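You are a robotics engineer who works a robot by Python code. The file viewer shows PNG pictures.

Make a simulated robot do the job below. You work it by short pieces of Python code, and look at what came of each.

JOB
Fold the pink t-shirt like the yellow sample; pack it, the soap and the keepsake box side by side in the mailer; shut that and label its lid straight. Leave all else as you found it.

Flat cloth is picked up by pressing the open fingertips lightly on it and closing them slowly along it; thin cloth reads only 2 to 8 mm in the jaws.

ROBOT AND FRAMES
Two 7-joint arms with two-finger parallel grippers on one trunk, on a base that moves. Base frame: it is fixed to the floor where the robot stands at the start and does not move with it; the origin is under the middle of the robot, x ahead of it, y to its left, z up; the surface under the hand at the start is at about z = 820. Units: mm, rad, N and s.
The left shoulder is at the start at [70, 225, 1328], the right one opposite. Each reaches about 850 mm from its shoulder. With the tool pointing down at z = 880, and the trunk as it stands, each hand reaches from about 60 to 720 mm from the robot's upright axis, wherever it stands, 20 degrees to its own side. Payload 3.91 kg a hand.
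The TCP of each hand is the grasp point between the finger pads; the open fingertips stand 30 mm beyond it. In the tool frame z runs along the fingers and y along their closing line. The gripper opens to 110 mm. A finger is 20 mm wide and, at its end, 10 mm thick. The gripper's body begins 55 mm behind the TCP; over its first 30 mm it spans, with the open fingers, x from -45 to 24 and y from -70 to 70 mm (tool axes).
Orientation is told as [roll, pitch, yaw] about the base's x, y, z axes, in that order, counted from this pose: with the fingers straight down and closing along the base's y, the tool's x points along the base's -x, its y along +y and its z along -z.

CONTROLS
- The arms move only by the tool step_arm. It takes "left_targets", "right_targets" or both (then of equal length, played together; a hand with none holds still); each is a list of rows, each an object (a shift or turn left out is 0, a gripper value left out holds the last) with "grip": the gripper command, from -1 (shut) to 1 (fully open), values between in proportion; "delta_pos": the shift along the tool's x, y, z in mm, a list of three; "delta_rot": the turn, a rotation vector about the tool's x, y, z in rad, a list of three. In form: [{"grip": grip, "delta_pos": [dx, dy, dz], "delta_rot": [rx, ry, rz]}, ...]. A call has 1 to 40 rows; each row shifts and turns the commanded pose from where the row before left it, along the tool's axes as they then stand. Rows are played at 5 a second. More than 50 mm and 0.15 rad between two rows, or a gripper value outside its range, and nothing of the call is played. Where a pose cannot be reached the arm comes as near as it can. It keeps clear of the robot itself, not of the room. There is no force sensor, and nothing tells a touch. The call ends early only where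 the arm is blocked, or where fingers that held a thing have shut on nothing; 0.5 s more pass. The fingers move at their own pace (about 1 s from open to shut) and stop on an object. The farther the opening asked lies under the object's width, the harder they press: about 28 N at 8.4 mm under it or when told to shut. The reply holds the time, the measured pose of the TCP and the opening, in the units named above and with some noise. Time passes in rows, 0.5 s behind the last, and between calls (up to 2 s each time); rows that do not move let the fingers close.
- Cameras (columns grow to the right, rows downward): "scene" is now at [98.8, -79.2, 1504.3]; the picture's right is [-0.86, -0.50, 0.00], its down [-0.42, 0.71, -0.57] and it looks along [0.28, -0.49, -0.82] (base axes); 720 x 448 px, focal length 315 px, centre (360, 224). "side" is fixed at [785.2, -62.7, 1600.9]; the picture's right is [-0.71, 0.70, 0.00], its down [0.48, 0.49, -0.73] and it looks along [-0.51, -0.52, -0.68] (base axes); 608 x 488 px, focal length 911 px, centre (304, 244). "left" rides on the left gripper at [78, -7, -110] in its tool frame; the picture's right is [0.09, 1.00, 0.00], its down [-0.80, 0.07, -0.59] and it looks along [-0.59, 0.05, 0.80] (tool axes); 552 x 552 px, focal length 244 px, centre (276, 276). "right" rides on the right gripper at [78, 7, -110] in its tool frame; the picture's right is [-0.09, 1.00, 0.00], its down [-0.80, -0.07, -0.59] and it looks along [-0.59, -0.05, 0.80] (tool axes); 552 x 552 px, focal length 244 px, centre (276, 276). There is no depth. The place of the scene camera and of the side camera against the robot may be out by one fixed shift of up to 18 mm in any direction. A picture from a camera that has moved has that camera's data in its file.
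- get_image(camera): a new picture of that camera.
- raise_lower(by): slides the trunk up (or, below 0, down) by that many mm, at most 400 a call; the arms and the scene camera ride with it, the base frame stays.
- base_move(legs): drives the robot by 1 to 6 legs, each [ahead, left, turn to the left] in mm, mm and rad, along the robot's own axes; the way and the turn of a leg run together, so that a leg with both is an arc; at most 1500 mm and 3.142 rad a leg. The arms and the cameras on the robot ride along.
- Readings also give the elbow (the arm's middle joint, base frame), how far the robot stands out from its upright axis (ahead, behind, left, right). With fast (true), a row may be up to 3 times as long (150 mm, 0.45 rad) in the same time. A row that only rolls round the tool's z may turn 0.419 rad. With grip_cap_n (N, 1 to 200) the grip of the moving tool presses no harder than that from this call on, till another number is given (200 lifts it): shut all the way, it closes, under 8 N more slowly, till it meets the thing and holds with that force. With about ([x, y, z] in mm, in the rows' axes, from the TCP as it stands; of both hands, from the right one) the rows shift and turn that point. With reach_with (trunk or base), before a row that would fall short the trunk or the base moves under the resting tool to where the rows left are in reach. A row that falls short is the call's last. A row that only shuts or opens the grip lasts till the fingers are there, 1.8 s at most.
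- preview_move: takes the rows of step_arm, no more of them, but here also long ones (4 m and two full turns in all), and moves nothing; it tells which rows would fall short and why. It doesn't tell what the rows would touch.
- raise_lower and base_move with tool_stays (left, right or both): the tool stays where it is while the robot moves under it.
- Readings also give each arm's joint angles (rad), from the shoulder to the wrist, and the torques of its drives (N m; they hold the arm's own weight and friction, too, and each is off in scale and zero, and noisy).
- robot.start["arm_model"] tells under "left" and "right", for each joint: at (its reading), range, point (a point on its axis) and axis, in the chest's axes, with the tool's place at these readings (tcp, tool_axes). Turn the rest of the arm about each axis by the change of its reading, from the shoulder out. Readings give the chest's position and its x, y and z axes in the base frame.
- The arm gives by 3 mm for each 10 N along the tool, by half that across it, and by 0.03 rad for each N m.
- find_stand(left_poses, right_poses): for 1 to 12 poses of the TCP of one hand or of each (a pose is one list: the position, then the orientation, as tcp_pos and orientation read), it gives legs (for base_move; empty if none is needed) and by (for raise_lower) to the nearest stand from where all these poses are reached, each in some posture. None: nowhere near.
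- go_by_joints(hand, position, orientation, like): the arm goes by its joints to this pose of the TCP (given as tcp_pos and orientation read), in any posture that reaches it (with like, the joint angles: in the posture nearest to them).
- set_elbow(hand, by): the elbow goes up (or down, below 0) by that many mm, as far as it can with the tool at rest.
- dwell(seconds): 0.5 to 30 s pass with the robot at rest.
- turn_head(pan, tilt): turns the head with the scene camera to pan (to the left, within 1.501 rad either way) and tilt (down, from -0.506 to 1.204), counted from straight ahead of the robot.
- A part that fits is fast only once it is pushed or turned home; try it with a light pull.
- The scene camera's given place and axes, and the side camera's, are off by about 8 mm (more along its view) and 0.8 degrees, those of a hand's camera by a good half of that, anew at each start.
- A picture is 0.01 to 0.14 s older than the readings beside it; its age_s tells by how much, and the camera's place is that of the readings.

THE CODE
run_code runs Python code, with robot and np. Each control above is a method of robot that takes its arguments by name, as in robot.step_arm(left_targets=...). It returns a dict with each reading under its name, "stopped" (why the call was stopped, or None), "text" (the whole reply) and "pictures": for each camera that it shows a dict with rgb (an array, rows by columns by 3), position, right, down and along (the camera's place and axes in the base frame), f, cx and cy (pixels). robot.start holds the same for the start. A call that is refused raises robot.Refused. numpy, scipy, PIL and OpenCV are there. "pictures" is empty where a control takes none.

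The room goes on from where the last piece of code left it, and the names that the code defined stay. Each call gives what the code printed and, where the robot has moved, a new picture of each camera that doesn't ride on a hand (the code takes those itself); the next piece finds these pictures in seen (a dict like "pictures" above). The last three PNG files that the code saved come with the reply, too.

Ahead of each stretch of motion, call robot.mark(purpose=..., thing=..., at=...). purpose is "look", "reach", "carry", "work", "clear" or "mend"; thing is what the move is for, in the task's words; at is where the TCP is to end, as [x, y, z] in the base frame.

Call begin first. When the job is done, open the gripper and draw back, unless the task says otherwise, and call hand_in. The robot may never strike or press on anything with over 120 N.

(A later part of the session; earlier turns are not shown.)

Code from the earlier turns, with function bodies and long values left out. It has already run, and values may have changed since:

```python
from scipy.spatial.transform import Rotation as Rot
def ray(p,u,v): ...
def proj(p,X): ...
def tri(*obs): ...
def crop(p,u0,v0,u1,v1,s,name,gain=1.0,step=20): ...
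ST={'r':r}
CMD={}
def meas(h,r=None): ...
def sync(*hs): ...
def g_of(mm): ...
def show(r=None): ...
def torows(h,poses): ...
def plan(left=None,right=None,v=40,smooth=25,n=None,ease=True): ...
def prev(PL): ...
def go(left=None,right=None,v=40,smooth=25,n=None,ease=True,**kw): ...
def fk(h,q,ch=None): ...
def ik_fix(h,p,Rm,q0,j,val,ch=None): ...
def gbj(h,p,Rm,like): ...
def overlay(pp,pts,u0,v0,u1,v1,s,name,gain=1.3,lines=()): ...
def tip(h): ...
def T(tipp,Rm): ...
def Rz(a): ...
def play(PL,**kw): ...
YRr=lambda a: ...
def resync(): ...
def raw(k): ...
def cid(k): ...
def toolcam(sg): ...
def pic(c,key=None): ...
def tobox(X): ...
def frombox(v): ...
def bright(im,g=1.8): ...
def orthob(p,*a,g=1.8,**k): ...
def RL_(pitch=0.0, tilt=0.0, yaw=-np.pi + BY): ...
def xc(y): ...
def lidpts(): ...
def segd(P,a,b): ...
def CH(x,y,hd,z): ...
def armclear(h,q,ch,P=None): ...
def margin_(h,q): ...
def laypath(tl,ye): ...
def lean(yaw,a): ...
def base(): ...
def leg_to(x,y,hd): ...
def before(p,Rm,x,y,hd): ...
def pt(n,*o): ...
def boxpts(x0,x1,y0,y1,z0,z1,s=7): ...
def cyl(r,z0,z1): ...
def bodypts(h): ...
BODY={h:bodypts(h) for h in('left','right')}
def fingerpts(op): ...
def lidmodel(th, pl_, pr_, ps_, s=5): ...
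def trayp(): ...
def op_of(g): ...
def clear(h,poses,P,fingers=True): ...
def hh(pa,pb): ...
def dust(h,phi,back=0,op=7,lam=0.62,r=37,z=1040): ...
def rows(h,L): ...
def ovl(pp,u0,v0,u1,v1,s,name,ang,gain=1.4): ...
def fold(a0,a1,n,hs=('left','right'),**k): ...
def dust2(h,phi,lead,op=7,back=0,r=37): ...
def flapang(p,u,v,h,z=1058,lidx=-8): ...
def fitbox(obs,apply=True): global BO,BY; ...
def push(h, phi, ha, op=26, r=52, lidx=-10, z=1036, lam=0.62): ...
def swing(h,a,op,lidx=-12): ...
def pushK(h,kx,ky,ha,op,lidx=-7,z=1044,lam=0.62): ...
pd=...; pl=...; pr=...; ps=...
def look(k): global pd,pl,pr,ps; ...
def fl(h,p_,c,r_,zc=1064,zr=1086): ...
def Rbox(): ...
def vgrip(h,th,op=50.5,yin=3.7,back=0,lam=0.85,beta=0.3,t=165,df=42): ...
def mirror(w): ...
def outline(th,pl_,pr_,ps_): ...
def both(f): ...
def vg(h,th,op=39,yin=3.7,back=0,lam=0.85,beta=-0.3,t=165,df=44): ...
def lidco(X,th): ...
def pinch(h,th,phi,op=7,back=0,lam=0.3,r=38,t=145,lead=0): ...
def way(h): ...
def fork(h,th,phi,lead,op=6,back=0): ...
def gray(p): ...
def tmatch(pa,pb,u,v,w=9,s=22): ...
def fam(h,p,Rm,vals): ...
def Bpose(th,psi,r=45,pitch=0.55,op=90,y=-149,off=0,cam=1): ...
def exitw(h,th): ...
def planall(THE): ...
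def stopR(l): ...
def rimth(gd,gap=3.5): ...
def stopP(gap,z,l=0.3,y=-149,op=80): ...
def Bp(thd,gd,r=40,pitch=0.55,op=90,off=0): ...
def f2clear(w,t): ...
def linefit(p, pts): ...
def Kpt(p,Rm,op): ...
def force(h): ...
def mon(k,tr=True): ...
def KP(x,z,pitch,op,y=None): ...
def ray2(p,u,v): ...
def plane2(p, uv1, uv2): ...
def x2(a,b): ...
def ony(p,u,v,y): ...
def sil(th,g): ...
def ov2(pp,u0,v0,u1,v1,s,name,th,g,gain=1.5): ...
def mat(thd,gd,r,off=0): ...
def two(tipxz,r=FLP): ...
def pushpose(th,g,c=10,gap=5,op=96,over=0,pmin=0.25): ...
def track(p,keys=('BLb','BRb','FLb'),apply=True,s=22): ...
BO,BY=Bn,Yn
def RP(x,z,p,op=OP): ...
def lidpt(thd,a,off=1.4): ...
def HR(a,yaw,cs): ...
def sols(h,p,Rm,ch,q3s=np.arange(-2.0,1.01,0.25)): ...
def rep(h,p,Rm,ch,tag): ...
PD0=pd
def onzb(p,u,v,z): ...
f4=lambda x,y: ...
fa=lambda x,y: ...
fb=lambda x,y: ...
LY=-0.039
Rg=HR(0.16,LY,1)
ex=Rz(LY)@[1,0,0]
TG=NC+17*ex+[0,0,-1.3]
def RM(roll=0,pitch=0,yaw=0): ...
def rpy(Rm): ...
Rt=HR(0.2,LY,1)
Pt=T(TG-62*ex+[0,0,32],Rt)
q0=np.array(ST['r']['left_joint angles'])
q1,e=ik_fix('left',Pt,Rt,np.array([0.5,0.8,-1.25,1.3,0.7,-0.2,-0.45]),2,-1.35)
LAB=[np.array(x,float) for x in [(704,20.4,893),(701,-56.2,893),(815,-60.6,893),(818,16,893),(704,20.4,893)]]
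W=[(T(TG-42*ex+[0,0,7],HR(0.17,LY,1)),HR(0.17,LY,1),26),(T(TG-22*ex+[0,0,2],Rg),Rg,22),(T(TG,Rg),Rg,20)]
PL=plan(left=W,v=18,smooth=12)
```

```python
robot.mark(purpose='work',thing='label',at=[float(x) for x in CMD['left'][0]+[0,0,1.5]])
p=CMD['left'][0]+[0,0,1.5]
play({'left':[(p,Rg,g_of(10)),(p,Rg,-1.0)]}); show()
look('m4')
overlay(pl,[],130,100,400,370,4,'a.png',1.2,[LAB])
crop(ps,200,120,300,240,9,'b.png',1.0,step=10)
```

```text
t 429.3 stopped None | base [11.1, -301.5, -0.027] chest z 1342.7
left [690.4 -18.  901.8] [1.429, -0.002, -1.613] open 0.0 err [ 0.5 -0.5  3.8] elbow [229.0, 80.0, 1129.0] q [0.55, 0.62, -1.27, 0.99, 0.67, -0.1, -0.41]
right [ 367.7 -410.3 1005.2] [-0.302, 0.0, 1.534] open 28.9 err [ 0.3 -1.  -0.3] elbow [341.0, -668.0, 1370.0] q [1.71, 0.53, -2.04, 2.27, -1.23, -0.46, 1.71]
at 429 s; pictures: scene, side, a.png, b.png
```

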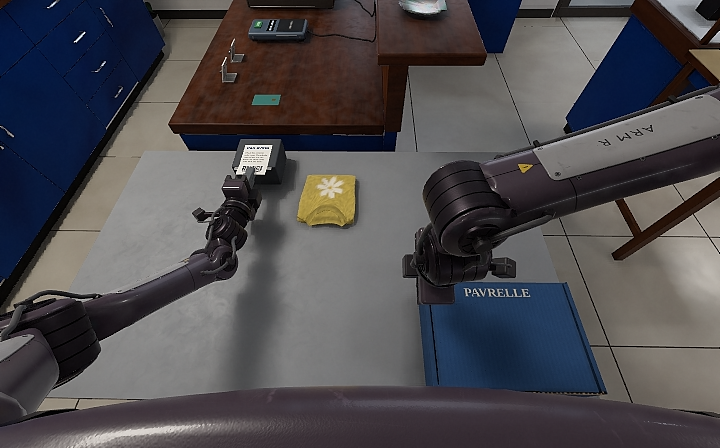

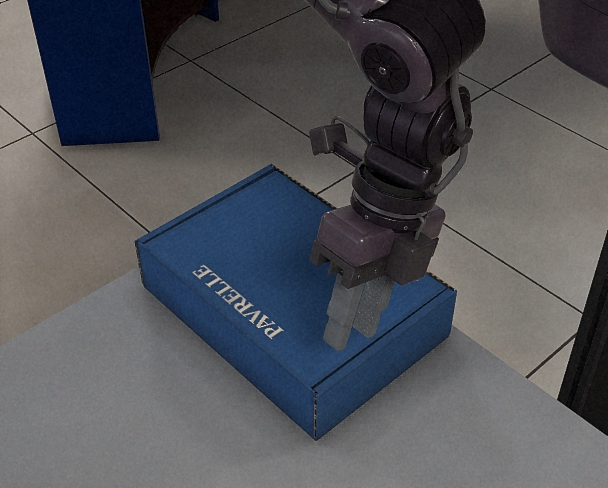

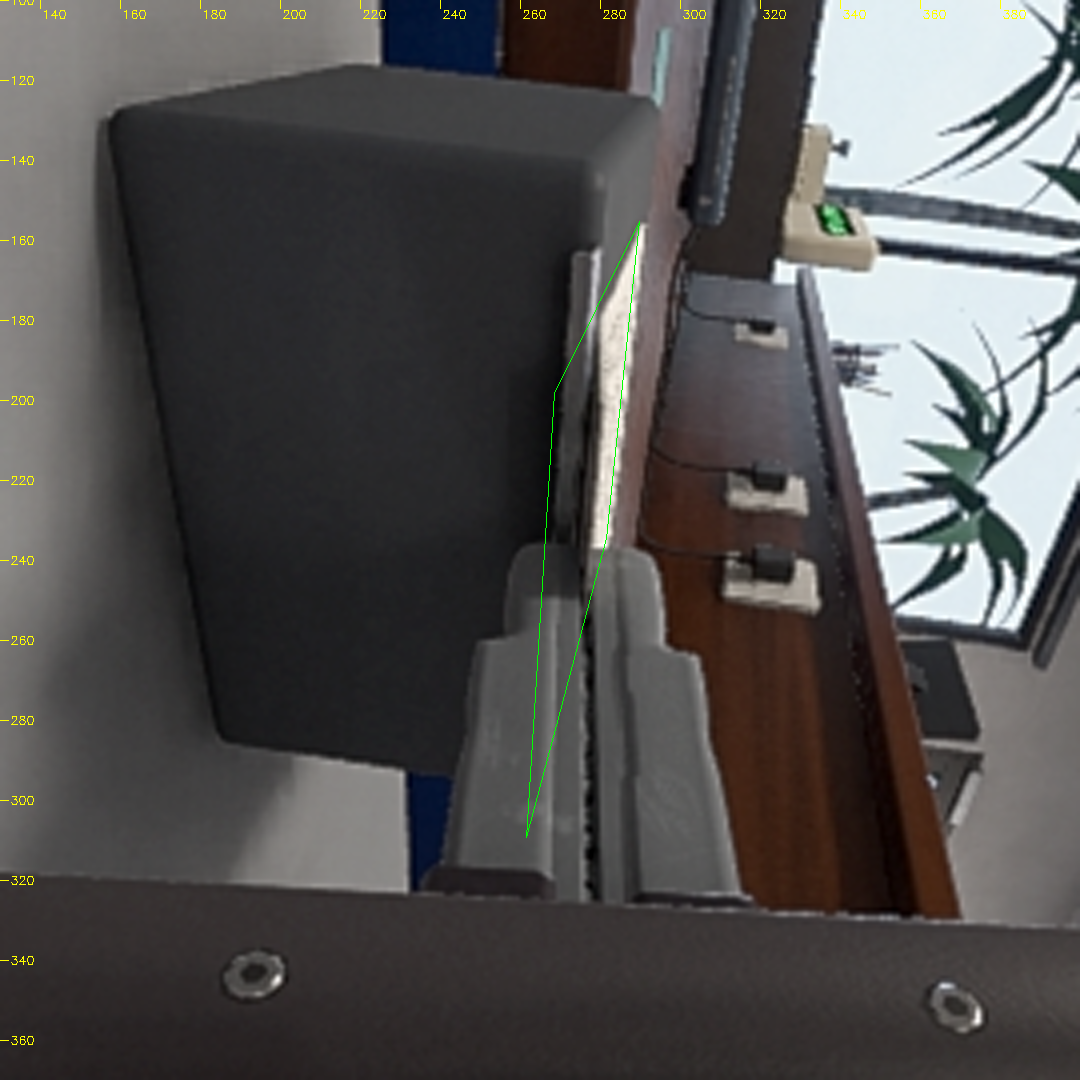

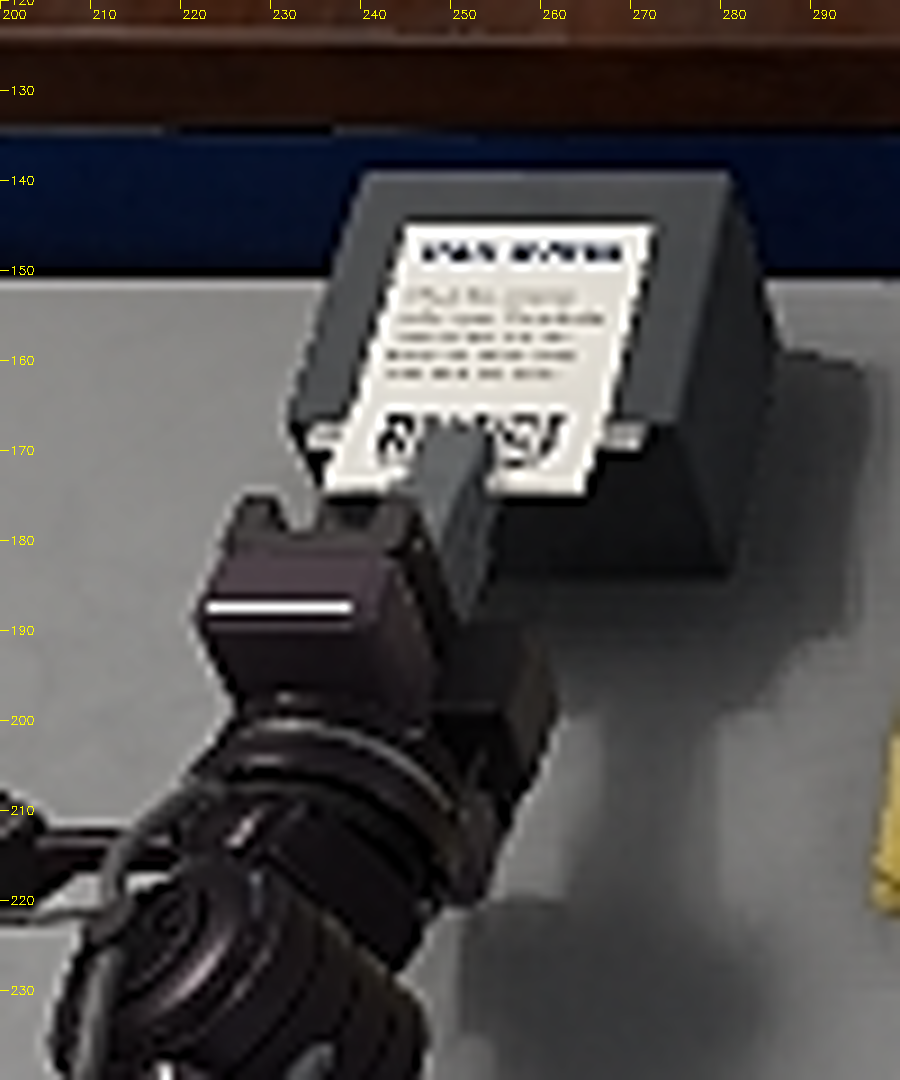

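```python
p=CMD['left'][0]
W=[(p+[0,0,26],Rg,None),(p+[0,0,55]-18*ex,Rg,None)]
robot.mark(purpose='carry',thing='label',at=[float(x) for x in W[-1][0]])
go(left=W,v=13,smooth=12)
look('m5')
crop(pl,130,100,400,370,4,'a.png',1.2)
crop(ps,190,110,300,230,9,'b.png',1.0,step=10)
```

```text
t 430.9 stopped None | base [11.1, -301.4, -0.027] chest z 1342.6
left [671.3 -16.8 952.2] [1.412, -0.002, -1.611] open 0.0 err [-0.6  0.  -0.8] elbow [209.0, 126.0, 1157.0] q [0.54, 0.81, -1.25, 1.32, 0.64, -0.24, -0.47]
right [ 367.7 -409.6 1005.4] [-0.302, 0.0, 1.534] open 28.9 err [ 0.3 -0.3 -0.1] elbow [341.0, -667.0, 1370.0] q [1.71, 0.53, -2.04, 2.27, -1.23, -0.46, 1.72]
at 431 s; pictures: scene, side, a.png, b.png
```

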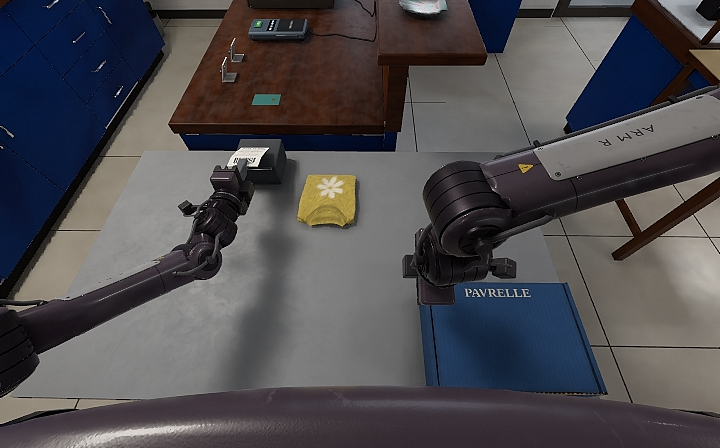

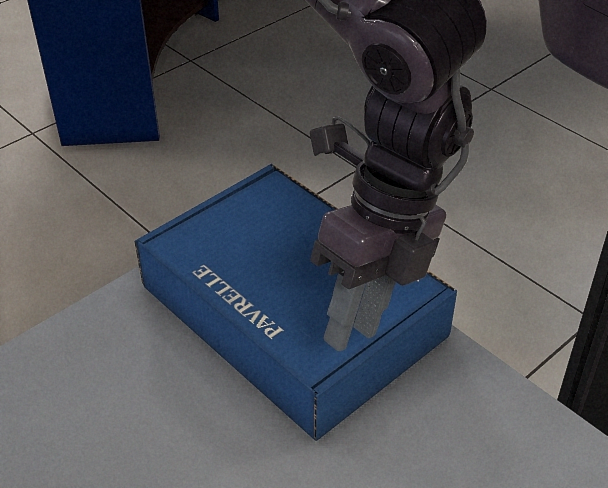

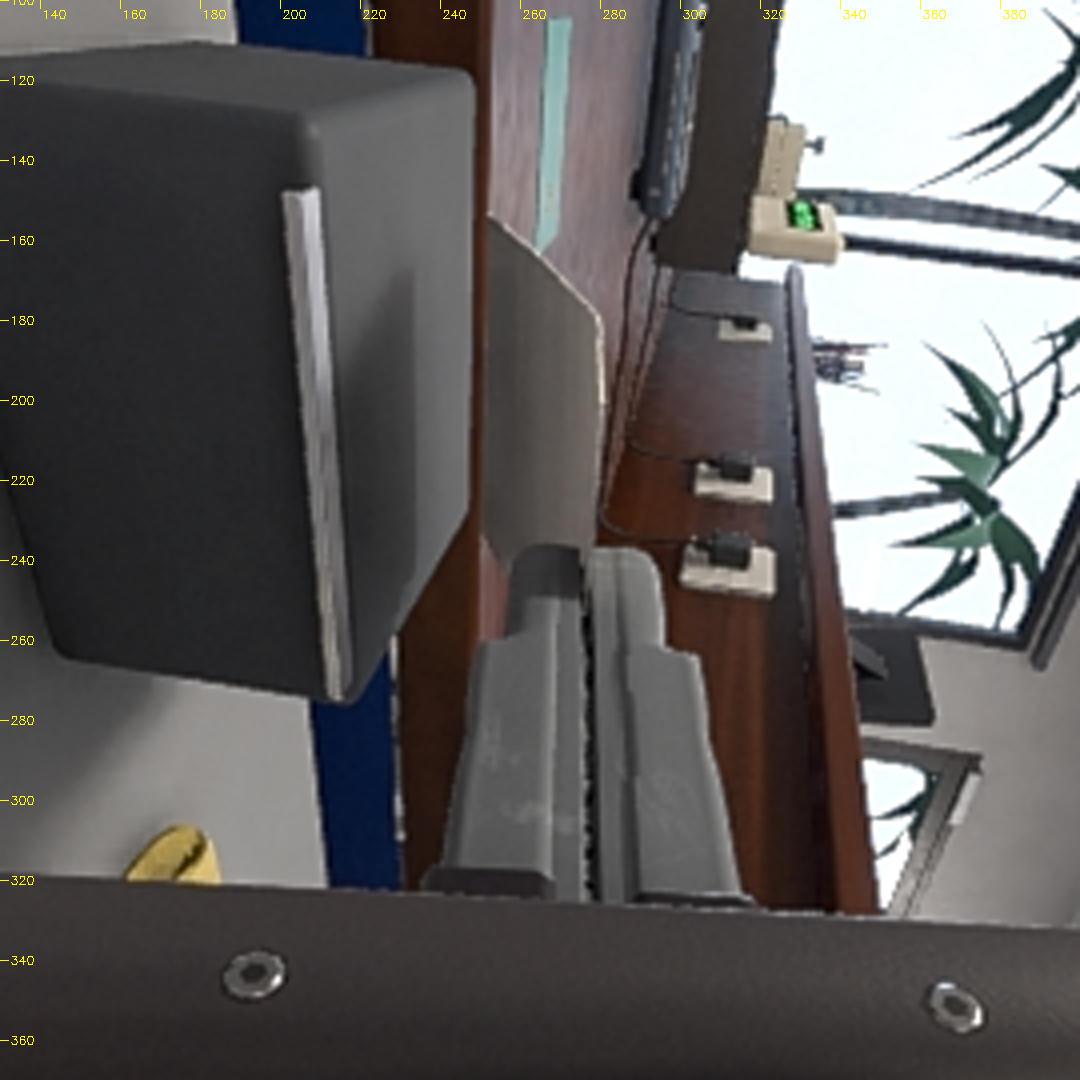

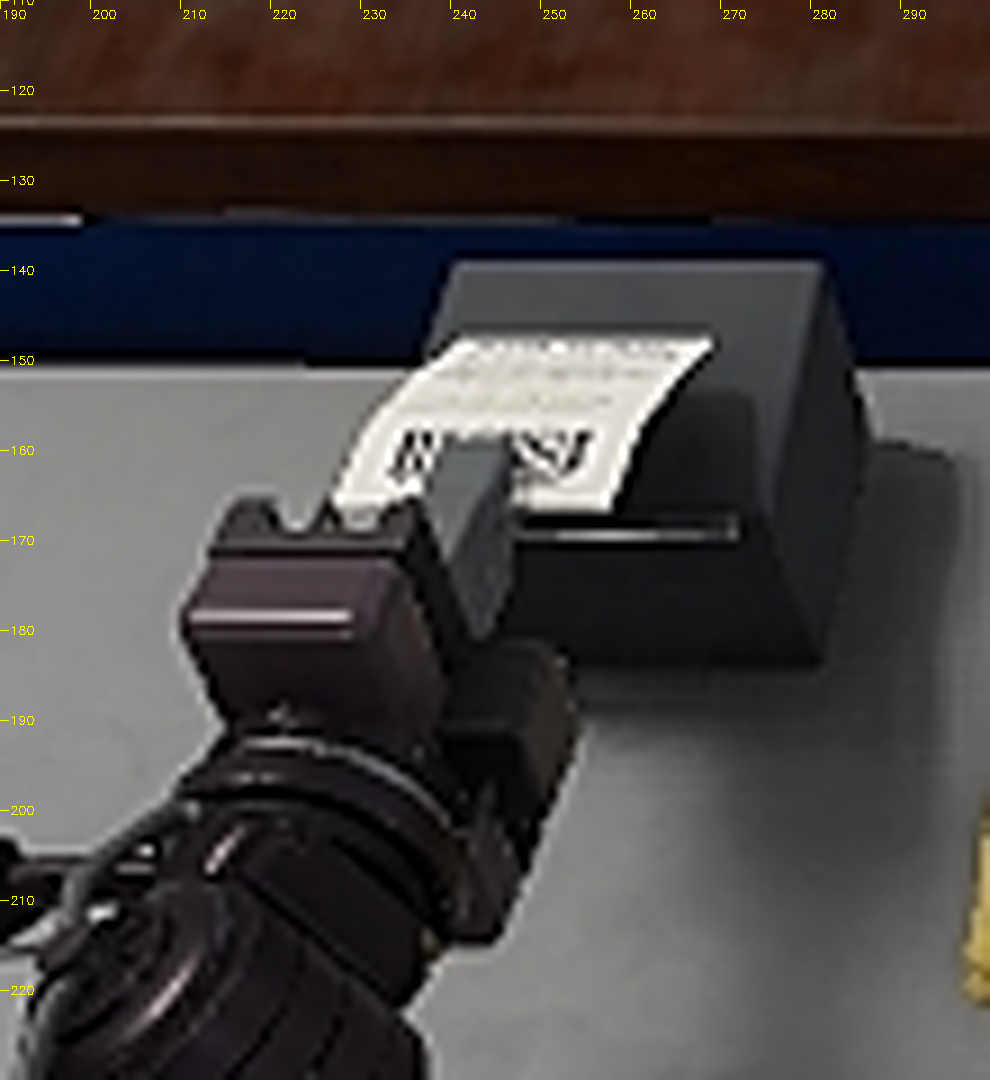

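```python
pL,RL=meas('left')
def intool(p,u,v,xv):
    o,w=ray(p,u,v); o=RL.T@(o-pL); w=RL.T@w; return o+w*(xv-o[0])/w[0]
fa=lambda x,y:(130+(x+.5)/4-.5,100+(y+.5)/4-.5); fb=lambda x,y:(190+(x+.5)/9-.5,110+(y+.5)/9-.5)
for uv in [(604,402),(603,350),(599,318),(570,283),(540,253),(489,213)]: print(uv,np.round(intool(pl,*fa(*uv),38.3),1))
print('far right',np.round(intool(pl,*fa(480,535),-38.3),1))
for A,B in [((489,213),(460,340)),((480,535),(712,338)),((604,402),(333,508))]:
    X,e=tri((pl,*fa(*A)),(ps,*fb(*B))); print(np.round(X,1),np.round(RL.T@(X-pL),1),np.round(e,1))
PB=(-250,-615,-0.027); ch=CH(*PB,1342)
for a,h_ in [(0.16,60),(0.3,20)]:
    Rm=HR(a,BY,1); S=sols('left',T(frombox([-143,-148,72+h_]),Rm),Rm,ch,[-1.6,-1.3,-1]); print([(np.round(q,2).tolist(),round(float(margin_('left',q)),2)) for q in S])
for x_,p_ in [(-55,0.3),(-55,0.15),(-160,0.3)]:
    w=KP(x_,72,p_,0); print([(np.round(q,2).tolist(),e.round(1)) for q,e in [ik_fix('right',w[0],w[1],np.array([1.4,0.1,-2.15,1.3,-1,-0.7,1.6]),2,v,ch) for v in (-2.2,-1.9)]])
```

```text
(604, 402) [38.3 -0.7 14. ]
(603, 350) [38.3 -0.5 35.5]
(599, 318) [38.3 -0.8 51.9]
(570, 283) [38.3 -5.6 72.3]
(540, 253) [ 38.3 -11.5  93.2]
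(489, 213) [ 38.3 -23.7 127.4]
far right [-38.3 -24.4 125.6]
[791.1  17.5 909.7] [ 39.2 -23.2 123.6] [0.3 0.3]
[789.  -58.9 909.2] [-37.2 -23.7 124.6] [0.8 0.8]
[686.9  20.6 949. ] [38.  -0.9 14.4] [0.2 0.2]
[([0.38, 0.42, -1.6, 1.63, 1.39, -0.5, -1.15], 0.08), ([0.15, 0.39, -1.3, 1.67, 1.21, -0.33, -1.26], 0.26), ([-0.08, 0.28, -1.0, 1.71, 0.99, -0.16, -1.4], 0.48)]
[([0.39, 0.43, -1.6, 1.59, 1.28, -0.63, -1.07], 0.18), ([0.17, 0.39, -1.3, 1.63, 1.13, -0.46, -1.2], 0.33), ([-0.06, 0.28, -1.0, 1.66, 0.95, -0.29, -1.36], 0.52)]
[([1.51, -0.19, -2.2, 0.94, -0.92, 0.01, 1.25], np.float64(0.0)), ([1.37, -0.11, -1.9, 0.88, -1.05, -0.22, 1.02], np.float64(0.0))]
[([1.45, -0.27, -2.2, 0.68, -1.01, 0.24, 1.11], np.float64(0.0)), ([1.35, -0.24, -1.9, 0.58, -1.15, -0.0, 0.88], np.float64(0.0))]
[([1.6, -0.11, -2.2, 1.43, -0.94, -0.18, 1.56], np.float64(0.0)), ([1.38, 0.02, -1.9, 1.38, -1.14, -0.41, 1.35], np.float64(0.0))]
at 431 s; pictures: none, as the robot has not moved
```

```python
PB=(-265,-605,-0.027)
robot.mark(purpose='carry',thing='label',at=[395.,-320.,952.])
r=robot.base_move(legs=[leg_to(*PB)]); ST['r']=r; print(r['stopped']); sync(); show()
look('m6'); track(pd,keys=('BLb','BRb'),s=5)
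def LP(x,z,a=0.22,y=-148.,dyaw=0): 
    Rm=HR(a,BY+dyaw,1); return (T(frombox([x,y,z]),Rm),Rm,None)
print(np.round(tobox(tip('left'))),np.round(Kpt(*CMD['right'][:2],29)))
```

```text
None
t 434.0 stopped None | base [-258.6, -606.4, -0.022] chest z 1342.6
left [ 396.1 -324.4  952.5] [1.412, -0.002, -1.611] open 0.0 err [0. 0. 0.] elbow [-66.0, -182.0, 1157.0] q [0.54, 0.81, -1.24, 1.32, 0.64, -0.24, -0.47]
right [  92.9 -717.8 1005.4] [-0.302, 0.0, 1.536] open 28.9 err [0. 0. 0.] elbow [66.0, -975.0, 1370.0] q [1.71, 0.53, -2.04, 2.27, -1.23, -0.46, 1.71]
BLb [ 15. -17.] 0.85; BRb [ 17.5 -13. ] 0.99; [ 397.21 -427.92   -0.03] [ 0.2  0.2 -0.2 -0.4]
[ 26. 103. 126.] [-301. -298.  151.]
at 434 s; pictures: scene, side
```

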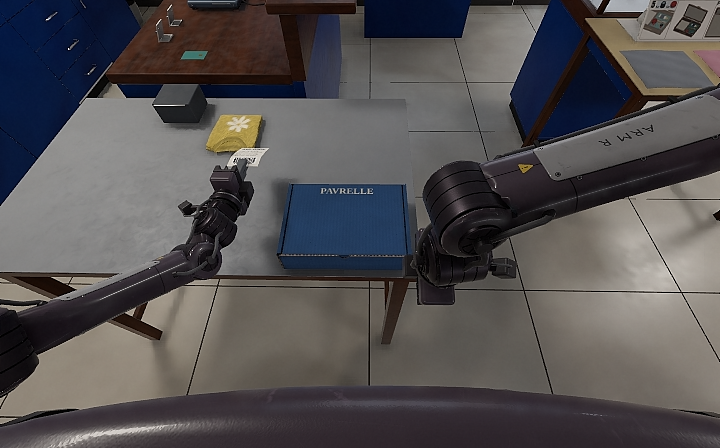

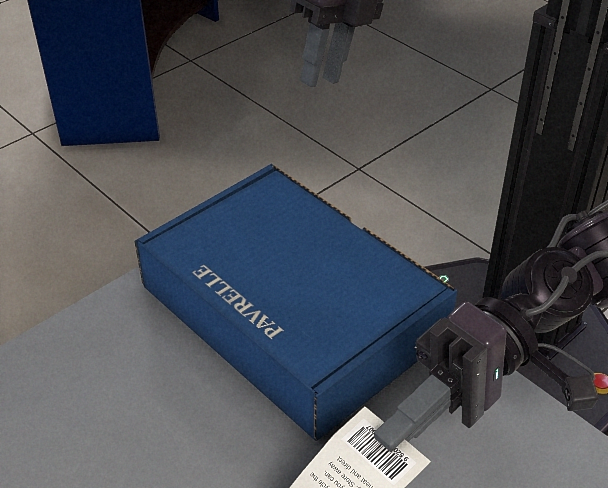

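```python
from scipy.ndimage import map_coordinates
def edgefit(p,A,B,nrm,half=4,mode='grad',n=25,chan=None):
    # A,B box-frame end points; search along nrm; returns angle (rad) of the found line against A-B and mean offset
    I=np.asarray(p['rgb']).astype(float); I=I.mean(2) if chan is None else I@np.array(chan,float)
    A,B,nrm=map(lambda v:np.array(v,float),(A,B,nrm)); ts=np.linspace(0,1,n); ss=np.arange(-half,half+.01,0.1); off=[]
    L=np.linalg.norm(B-A); d=(B-A)/L
    for t in ts:
        prof=0
        for e in (-1.5,0,1.5):
            uv=np.array([proj(p,frombox(A+t*(B-A)+e*d+s*nrm)) for s in ss]); prof=prof+map_coordinates(I,[uv[:,1],uv[:,0]],order=3,mode='nearest')
        g=np.abs(np.gradient(prof)) if mode=='grad' else -prof
        off.append(ss[np.argmax(g)])
    off=np.array(off); s=ts*L; ok=np.ones(n,bool)
    for _ in range(3):
        c=np.polyfit(s[ok],off[ok],1); res=off-np.polyval(c,s); ok=np.abs(res)<max(0.4,2*np.std(res[ok]))
    return round(float(c[0]*np.sign(np.cross(d,nrm)[2])),4),round(float(np.polyval(c,L/2)),2),round(float(np.std(res[ok])),2)
BO=np.array([397.3,-427.7,821.5]); BY=-0.0275
print('left bottom',edgefit(PD0,(-15,0,0),(-170,0,0),(0,1,0),chan=(1,0,-1),n=14))
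print('back bottom',edgefit(PD0,(0,-15,0),(0,-280,0),(1,0,0),chan=(1,0,-1),n=14))
print('right top',edgefit(PD0,(-15,-295.5,74),(-190,-295.5,74),(0,1,0),chan=(1,0,-1),n=14))
print('left gap',edgefit(PD0,(-15,-10.5,74),(-190,-10.5,74),(0,1,0),mode='dark',n=14))
print('right gap',edgefit(PD0,(-15,-285,73),(-190,-285,73),(0,1,0),mode='dark',n=14))
```

```text
left bottom (-0.0083, 0.42, 0.34)
back bottom (-0.0015, 0.11, 0.25)
right top (-0.0009, 0.18, 0.25)
left gap (-0.009, 1.26, 0.08)
right gap (-0.0063, -0.54, 0.81)
at 434 s; pictures: none, as the robot has not moved
```

```python
BY=-0.032; sync()
WL=[LP(-15,145,0.18,45,-0.004),LP(-110,146,0.21,-100,-0.003),LP(-132.5,130,0.22,-148,-0.003)]
def RT(x,y,z,p=0.28): w=KP(x,z,p,0,y); return (w[0],w[1],0)
WR=[RT(-235,-285,152,0.3),RT(-110,-245,150),RT(-68,-215,140)]
PL=plan(WL,WR,v=42,smooth=25); print(len(PL['left']),hh(PL['left'],PL['right'])); assert len(PL['left'])<18
for p,Rm,g in PL['left']:
    Bb=(p+np.vstack([BODY['left'],fingerpts(0),[[38,-24,126],[-38,-24,126]]])@Rm.T-BO)@Rz(BY)
    ins=(Bb[:,0]>-210)&(Bb[:,0]<5)&(Bb[:,1]<8)&(Bb[:,1]>-305); print(round(Bb[ins,2].min()-75) if ins.any() else None,end=' ')
r=prev(PL)
```

```text
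10 [300, 268, 227, 190, 153, 120, 89, 59, 41, 39]
None None 63 17 18 19 20 23 15 11 10 rows: every row is in reach
at 434 s; pictures: scene, side
```

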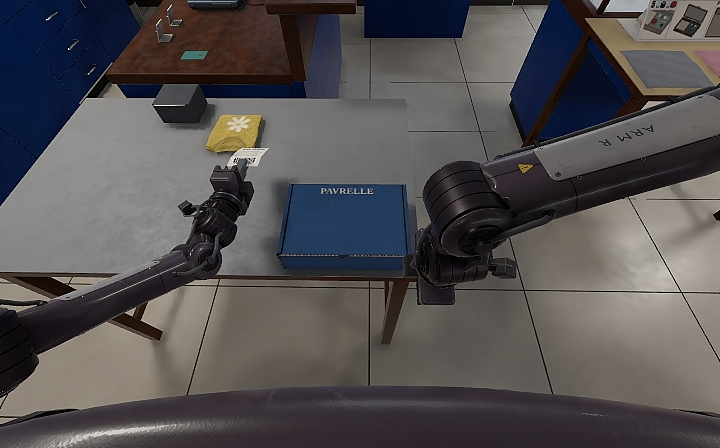

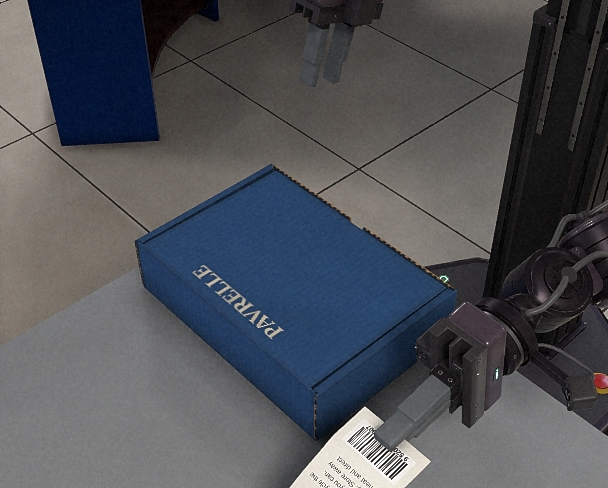

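```python
print([ (p_,hh([LP(-141,91)],[RT(-55,-148,75,p_)]),hh([LP(-141,91)],[RT(-55,-165,100,p_)])) for p_ in (0.15,0.22,0.28)])
PL=plan(WL,WR,v=36,smooth=25)
robot.mark(purpose='carry',thing='label',at=[float(x) for x in WL[-1][0]])
play(PL); show()
look('m7')
crop(pd,130,130,470,450,4,'a.png',1.2)
crop(pl,130,60,400,370,4,'b.png',1.2)
crop(pr,60,0,500,400,3,'c.png',1.2)
```

```text
[(0.15, [66], [70]), (0.22, [57], [63]), (0.28, [50], [56])]
t 436.7 stopped None | base [-258.6, -606.4, -0.022] chest z 1342.9
left [ 230.7 -570.8  958. ] [1.349, 0.004, -1.609] open 0.0 err [-0.2 -0.4 -0. ] elbow [-90.0, -285.0, 1077.0] q [0.34, 0.41, -1.46, 1.65, 1.24, -0.53, -1.18]
right [ 314.  -639.5  990.5] [-0.279, -0.002, 1.538] open 0.0 err [-0.2  0.6  0.2] elbow [101.0, -868.0, 1349.0] q [1.62, 0.15, -1.98, 1.3, -1.09, -0.11, 1.18]
at 437 s; pictures: scene, side, a.png, b.png, c.png
```

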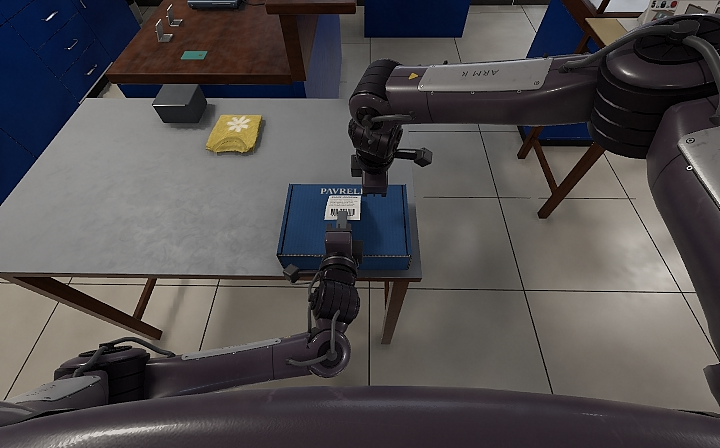

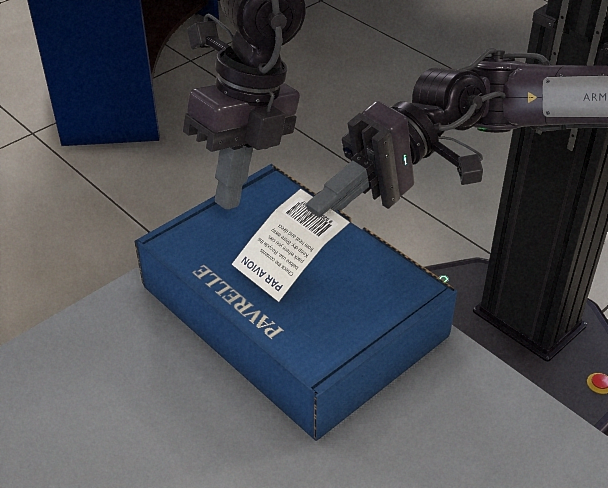

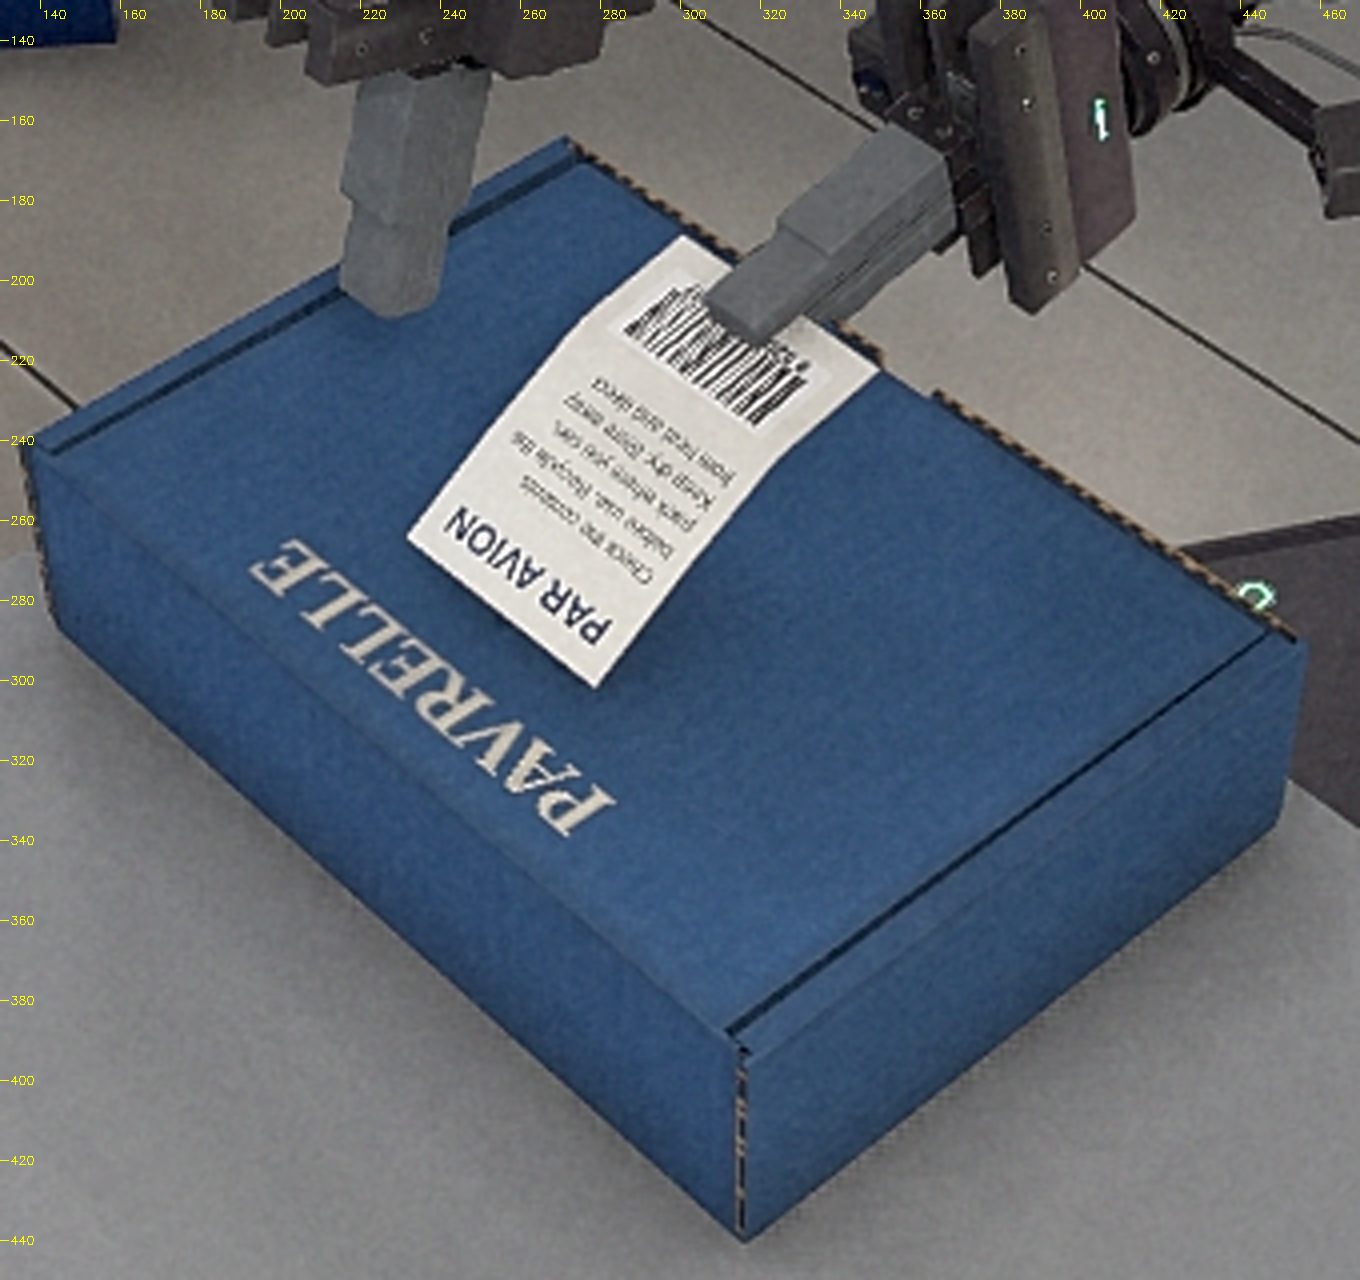

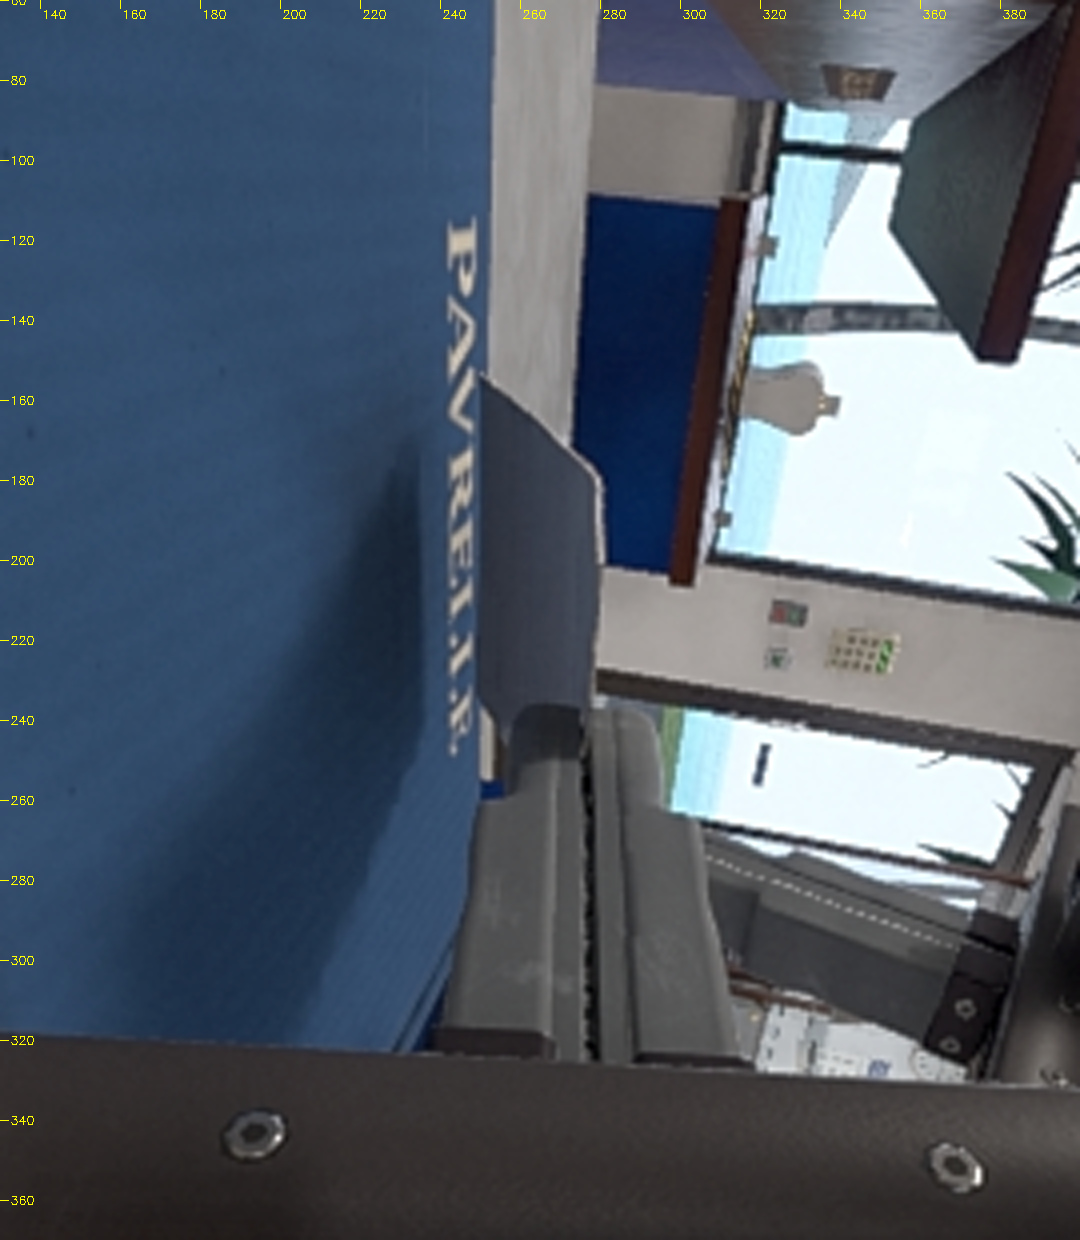

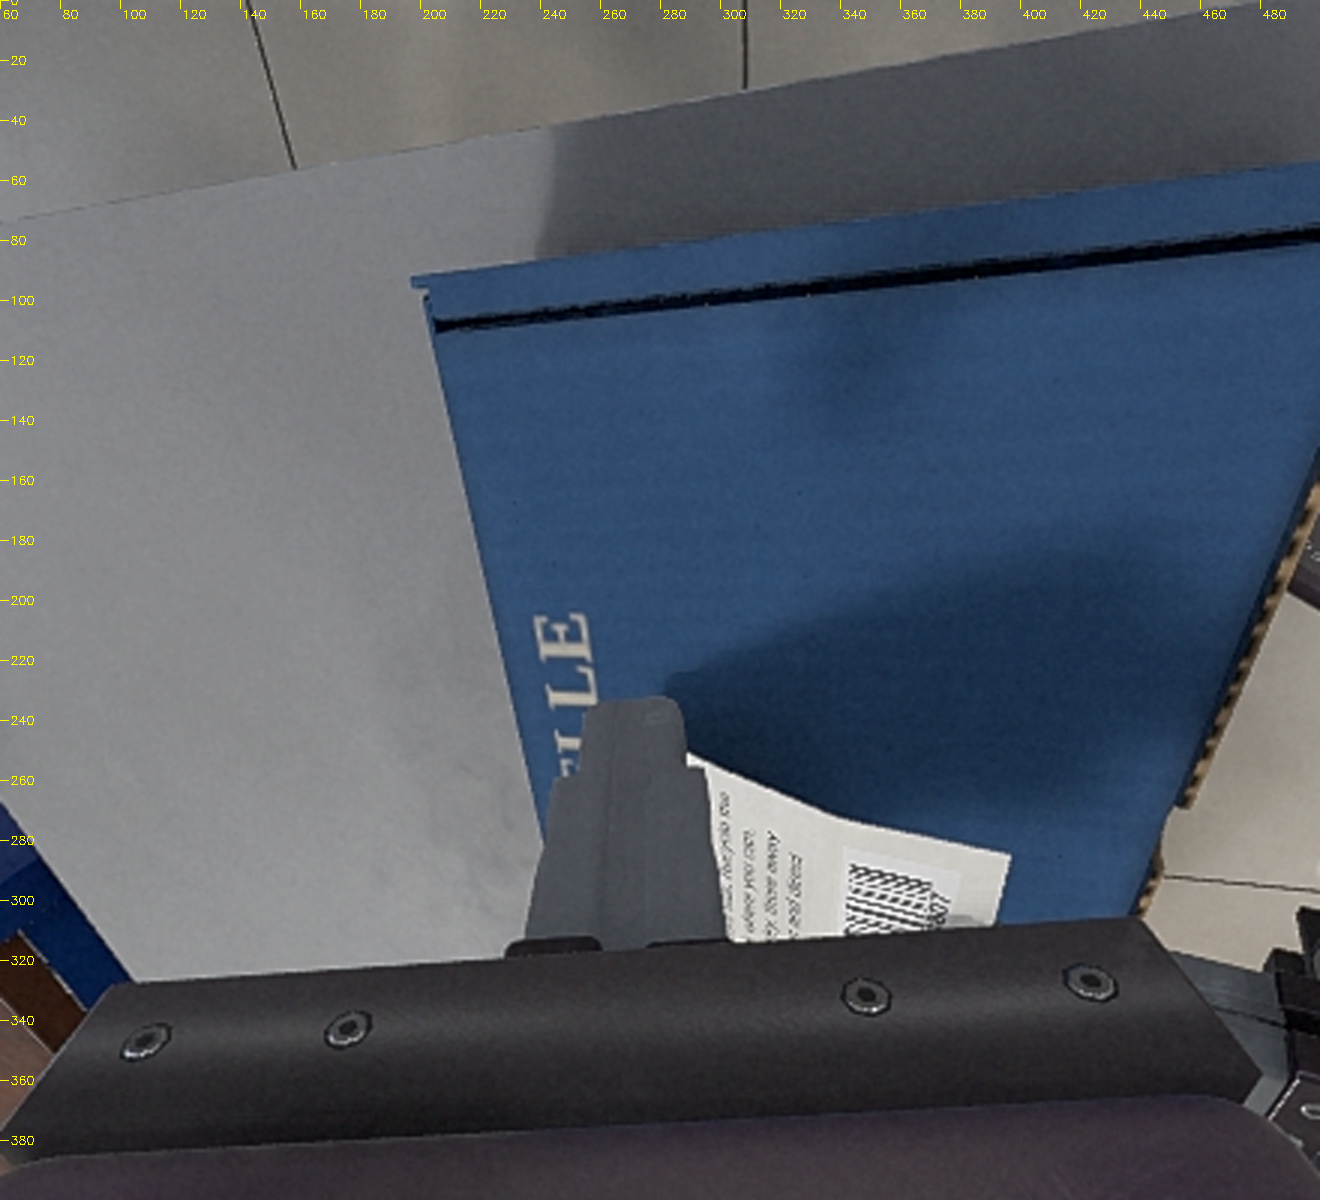

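```python
fa=lambda x,y:(130+(x+.5)/4-.5,130+(y+.5)/4-.5); fb=lambda x,y:(130+(x+.5)/4-.5,60+(y+.5)/4-.5); fc=lambda x,y:(60+(x+.5)/3-.5,(y+.5)/3-.5)
for n_,obs in [('FL',[(pd,*fa(598,689)),(pl,*fb(480,372))]),('FR',[(pd,*fa(406,537)),(pl,*fb(477,702))]),('NL',[(pd,*fa(880,372)),(pl,*fb(604,562))]),('NR',[(pd,*fa(681,235)),(pr,*fc(1011,854))])]:
    X,e=tri(*obs); print(n_,np.round(tobox(X),1),np.round(e,1))
zf=86.
for zf in (85.,87.):
    a_=onzb(pd,*fa(598,689),zf); b_=onzb(pd,*fa(406,537),zf); print(zf,np.round(a_,1),np.round(b_,1))
    d=(b_-a_)/np.linalg.norm(b_-a_); nrm=np.cross(d,[0,0,1]); 
    print('far edge yaw vs box',np.arctan2(d[0],-d[1])+edgefit(pd,a_+5*d,b_-5*d,nrm,half=2.5,n=14)[0])
a_=onzb(pd,*fa(880,372),133.5); b_=onzb(pd,*fa(681,235),133.5); d=(b_-a_)/np.linalg.norm(b_-a_); print('near edge',np.round(a_,1),np.round(b_,1),np.arctan2(d[0],-d[1]))
print('print base line',onzb(pd,*fa(616,800),74),onzb(pd,*fa(293,540),74))
```

```text
FL [ -48.4 -108.7   84.5] [1. 1.]
FR [ -48.4 -186.3   84.1] [1.5 1.5]
NL [-149.4 -109.1  132.5] [0.8 0.8]
NR [-148.6 -185.8  131.1] [0.8 0.8]
85.0 [ -47.8 -107.1   85. ] [ -47.  -183.7   85. ]
far edge yaw vs box 0.008241589143858797
87.0 [ -46.6 -105.7   87. ] [ -45.7 -182.1   87. ]
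far edge yaw vs box 0.008141589143858981
near edge [-148.1 -107.3  133.5] [-147.6 -183.8  133.5] 0.006107731906013579
print base line [-32.22 -83.09  74.  ] [ -30.26 -212.71   74.  ]
at 437 s; pictures: none, as the robot has not moved
```

```python
dy=-0.008
WL=[LP(-130.5,121,0.22,-148,dy),LP(-136,107,0.22,-148,dy),LP(-139.3,97,0.22,-148,dy),LP(-140.6,91,0.22,-148,dy)]
WR=[RT(-60,-190,132),RT(-54,-165,118),RT(-51,-150,103),RT(-50.5,-148,92)]
PL=plan(WL,WR,v=16,smooth=10); print(len(PL['left']),hh(PL['left'],PL['right'])); assert len(PL['left'])<12
robot.mark(purpose='carry',thing='label',at=[float(x) for x in WL[-1][0]])
play(PL); show()
look('m8')
crop(pd,130,130,470,450,4,'a.png',1.2)
crop(pl,130,60,400,370,4,'b.png',1.2)
crop(pr,60,0,500,400,3,'c.png',1.2)
```

```text
8 [39, 39, 43, 48, 53, 56, 57, 57]
t 438.7 stopped None | base [-258.6, -606.4, -0.022] chest z 1342.9
left [ 222.9 -569.9  918.4] [1.349, 0.002, -1.609] open 0.0 err [ 0.1  0.1 -0.6] elbow [-100.0, -295.0, 1070.0] q [0.3, 0.38, -1.47, 1.52, 1.22, -0.46, -1.08]
right [ 334.1 -573.5  942.2] [-0.281, 0.0, 1.538] open 0.0 err [ 0.3  0.2 -0.1] elbow [96.0, -783.0, 1306.0] q [1.47, -0.13, -2.01, 0.89, -1.04, -0.07, 1.1]
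at 439 s; pictures: scene, side, a.png, b.png, c.png
```

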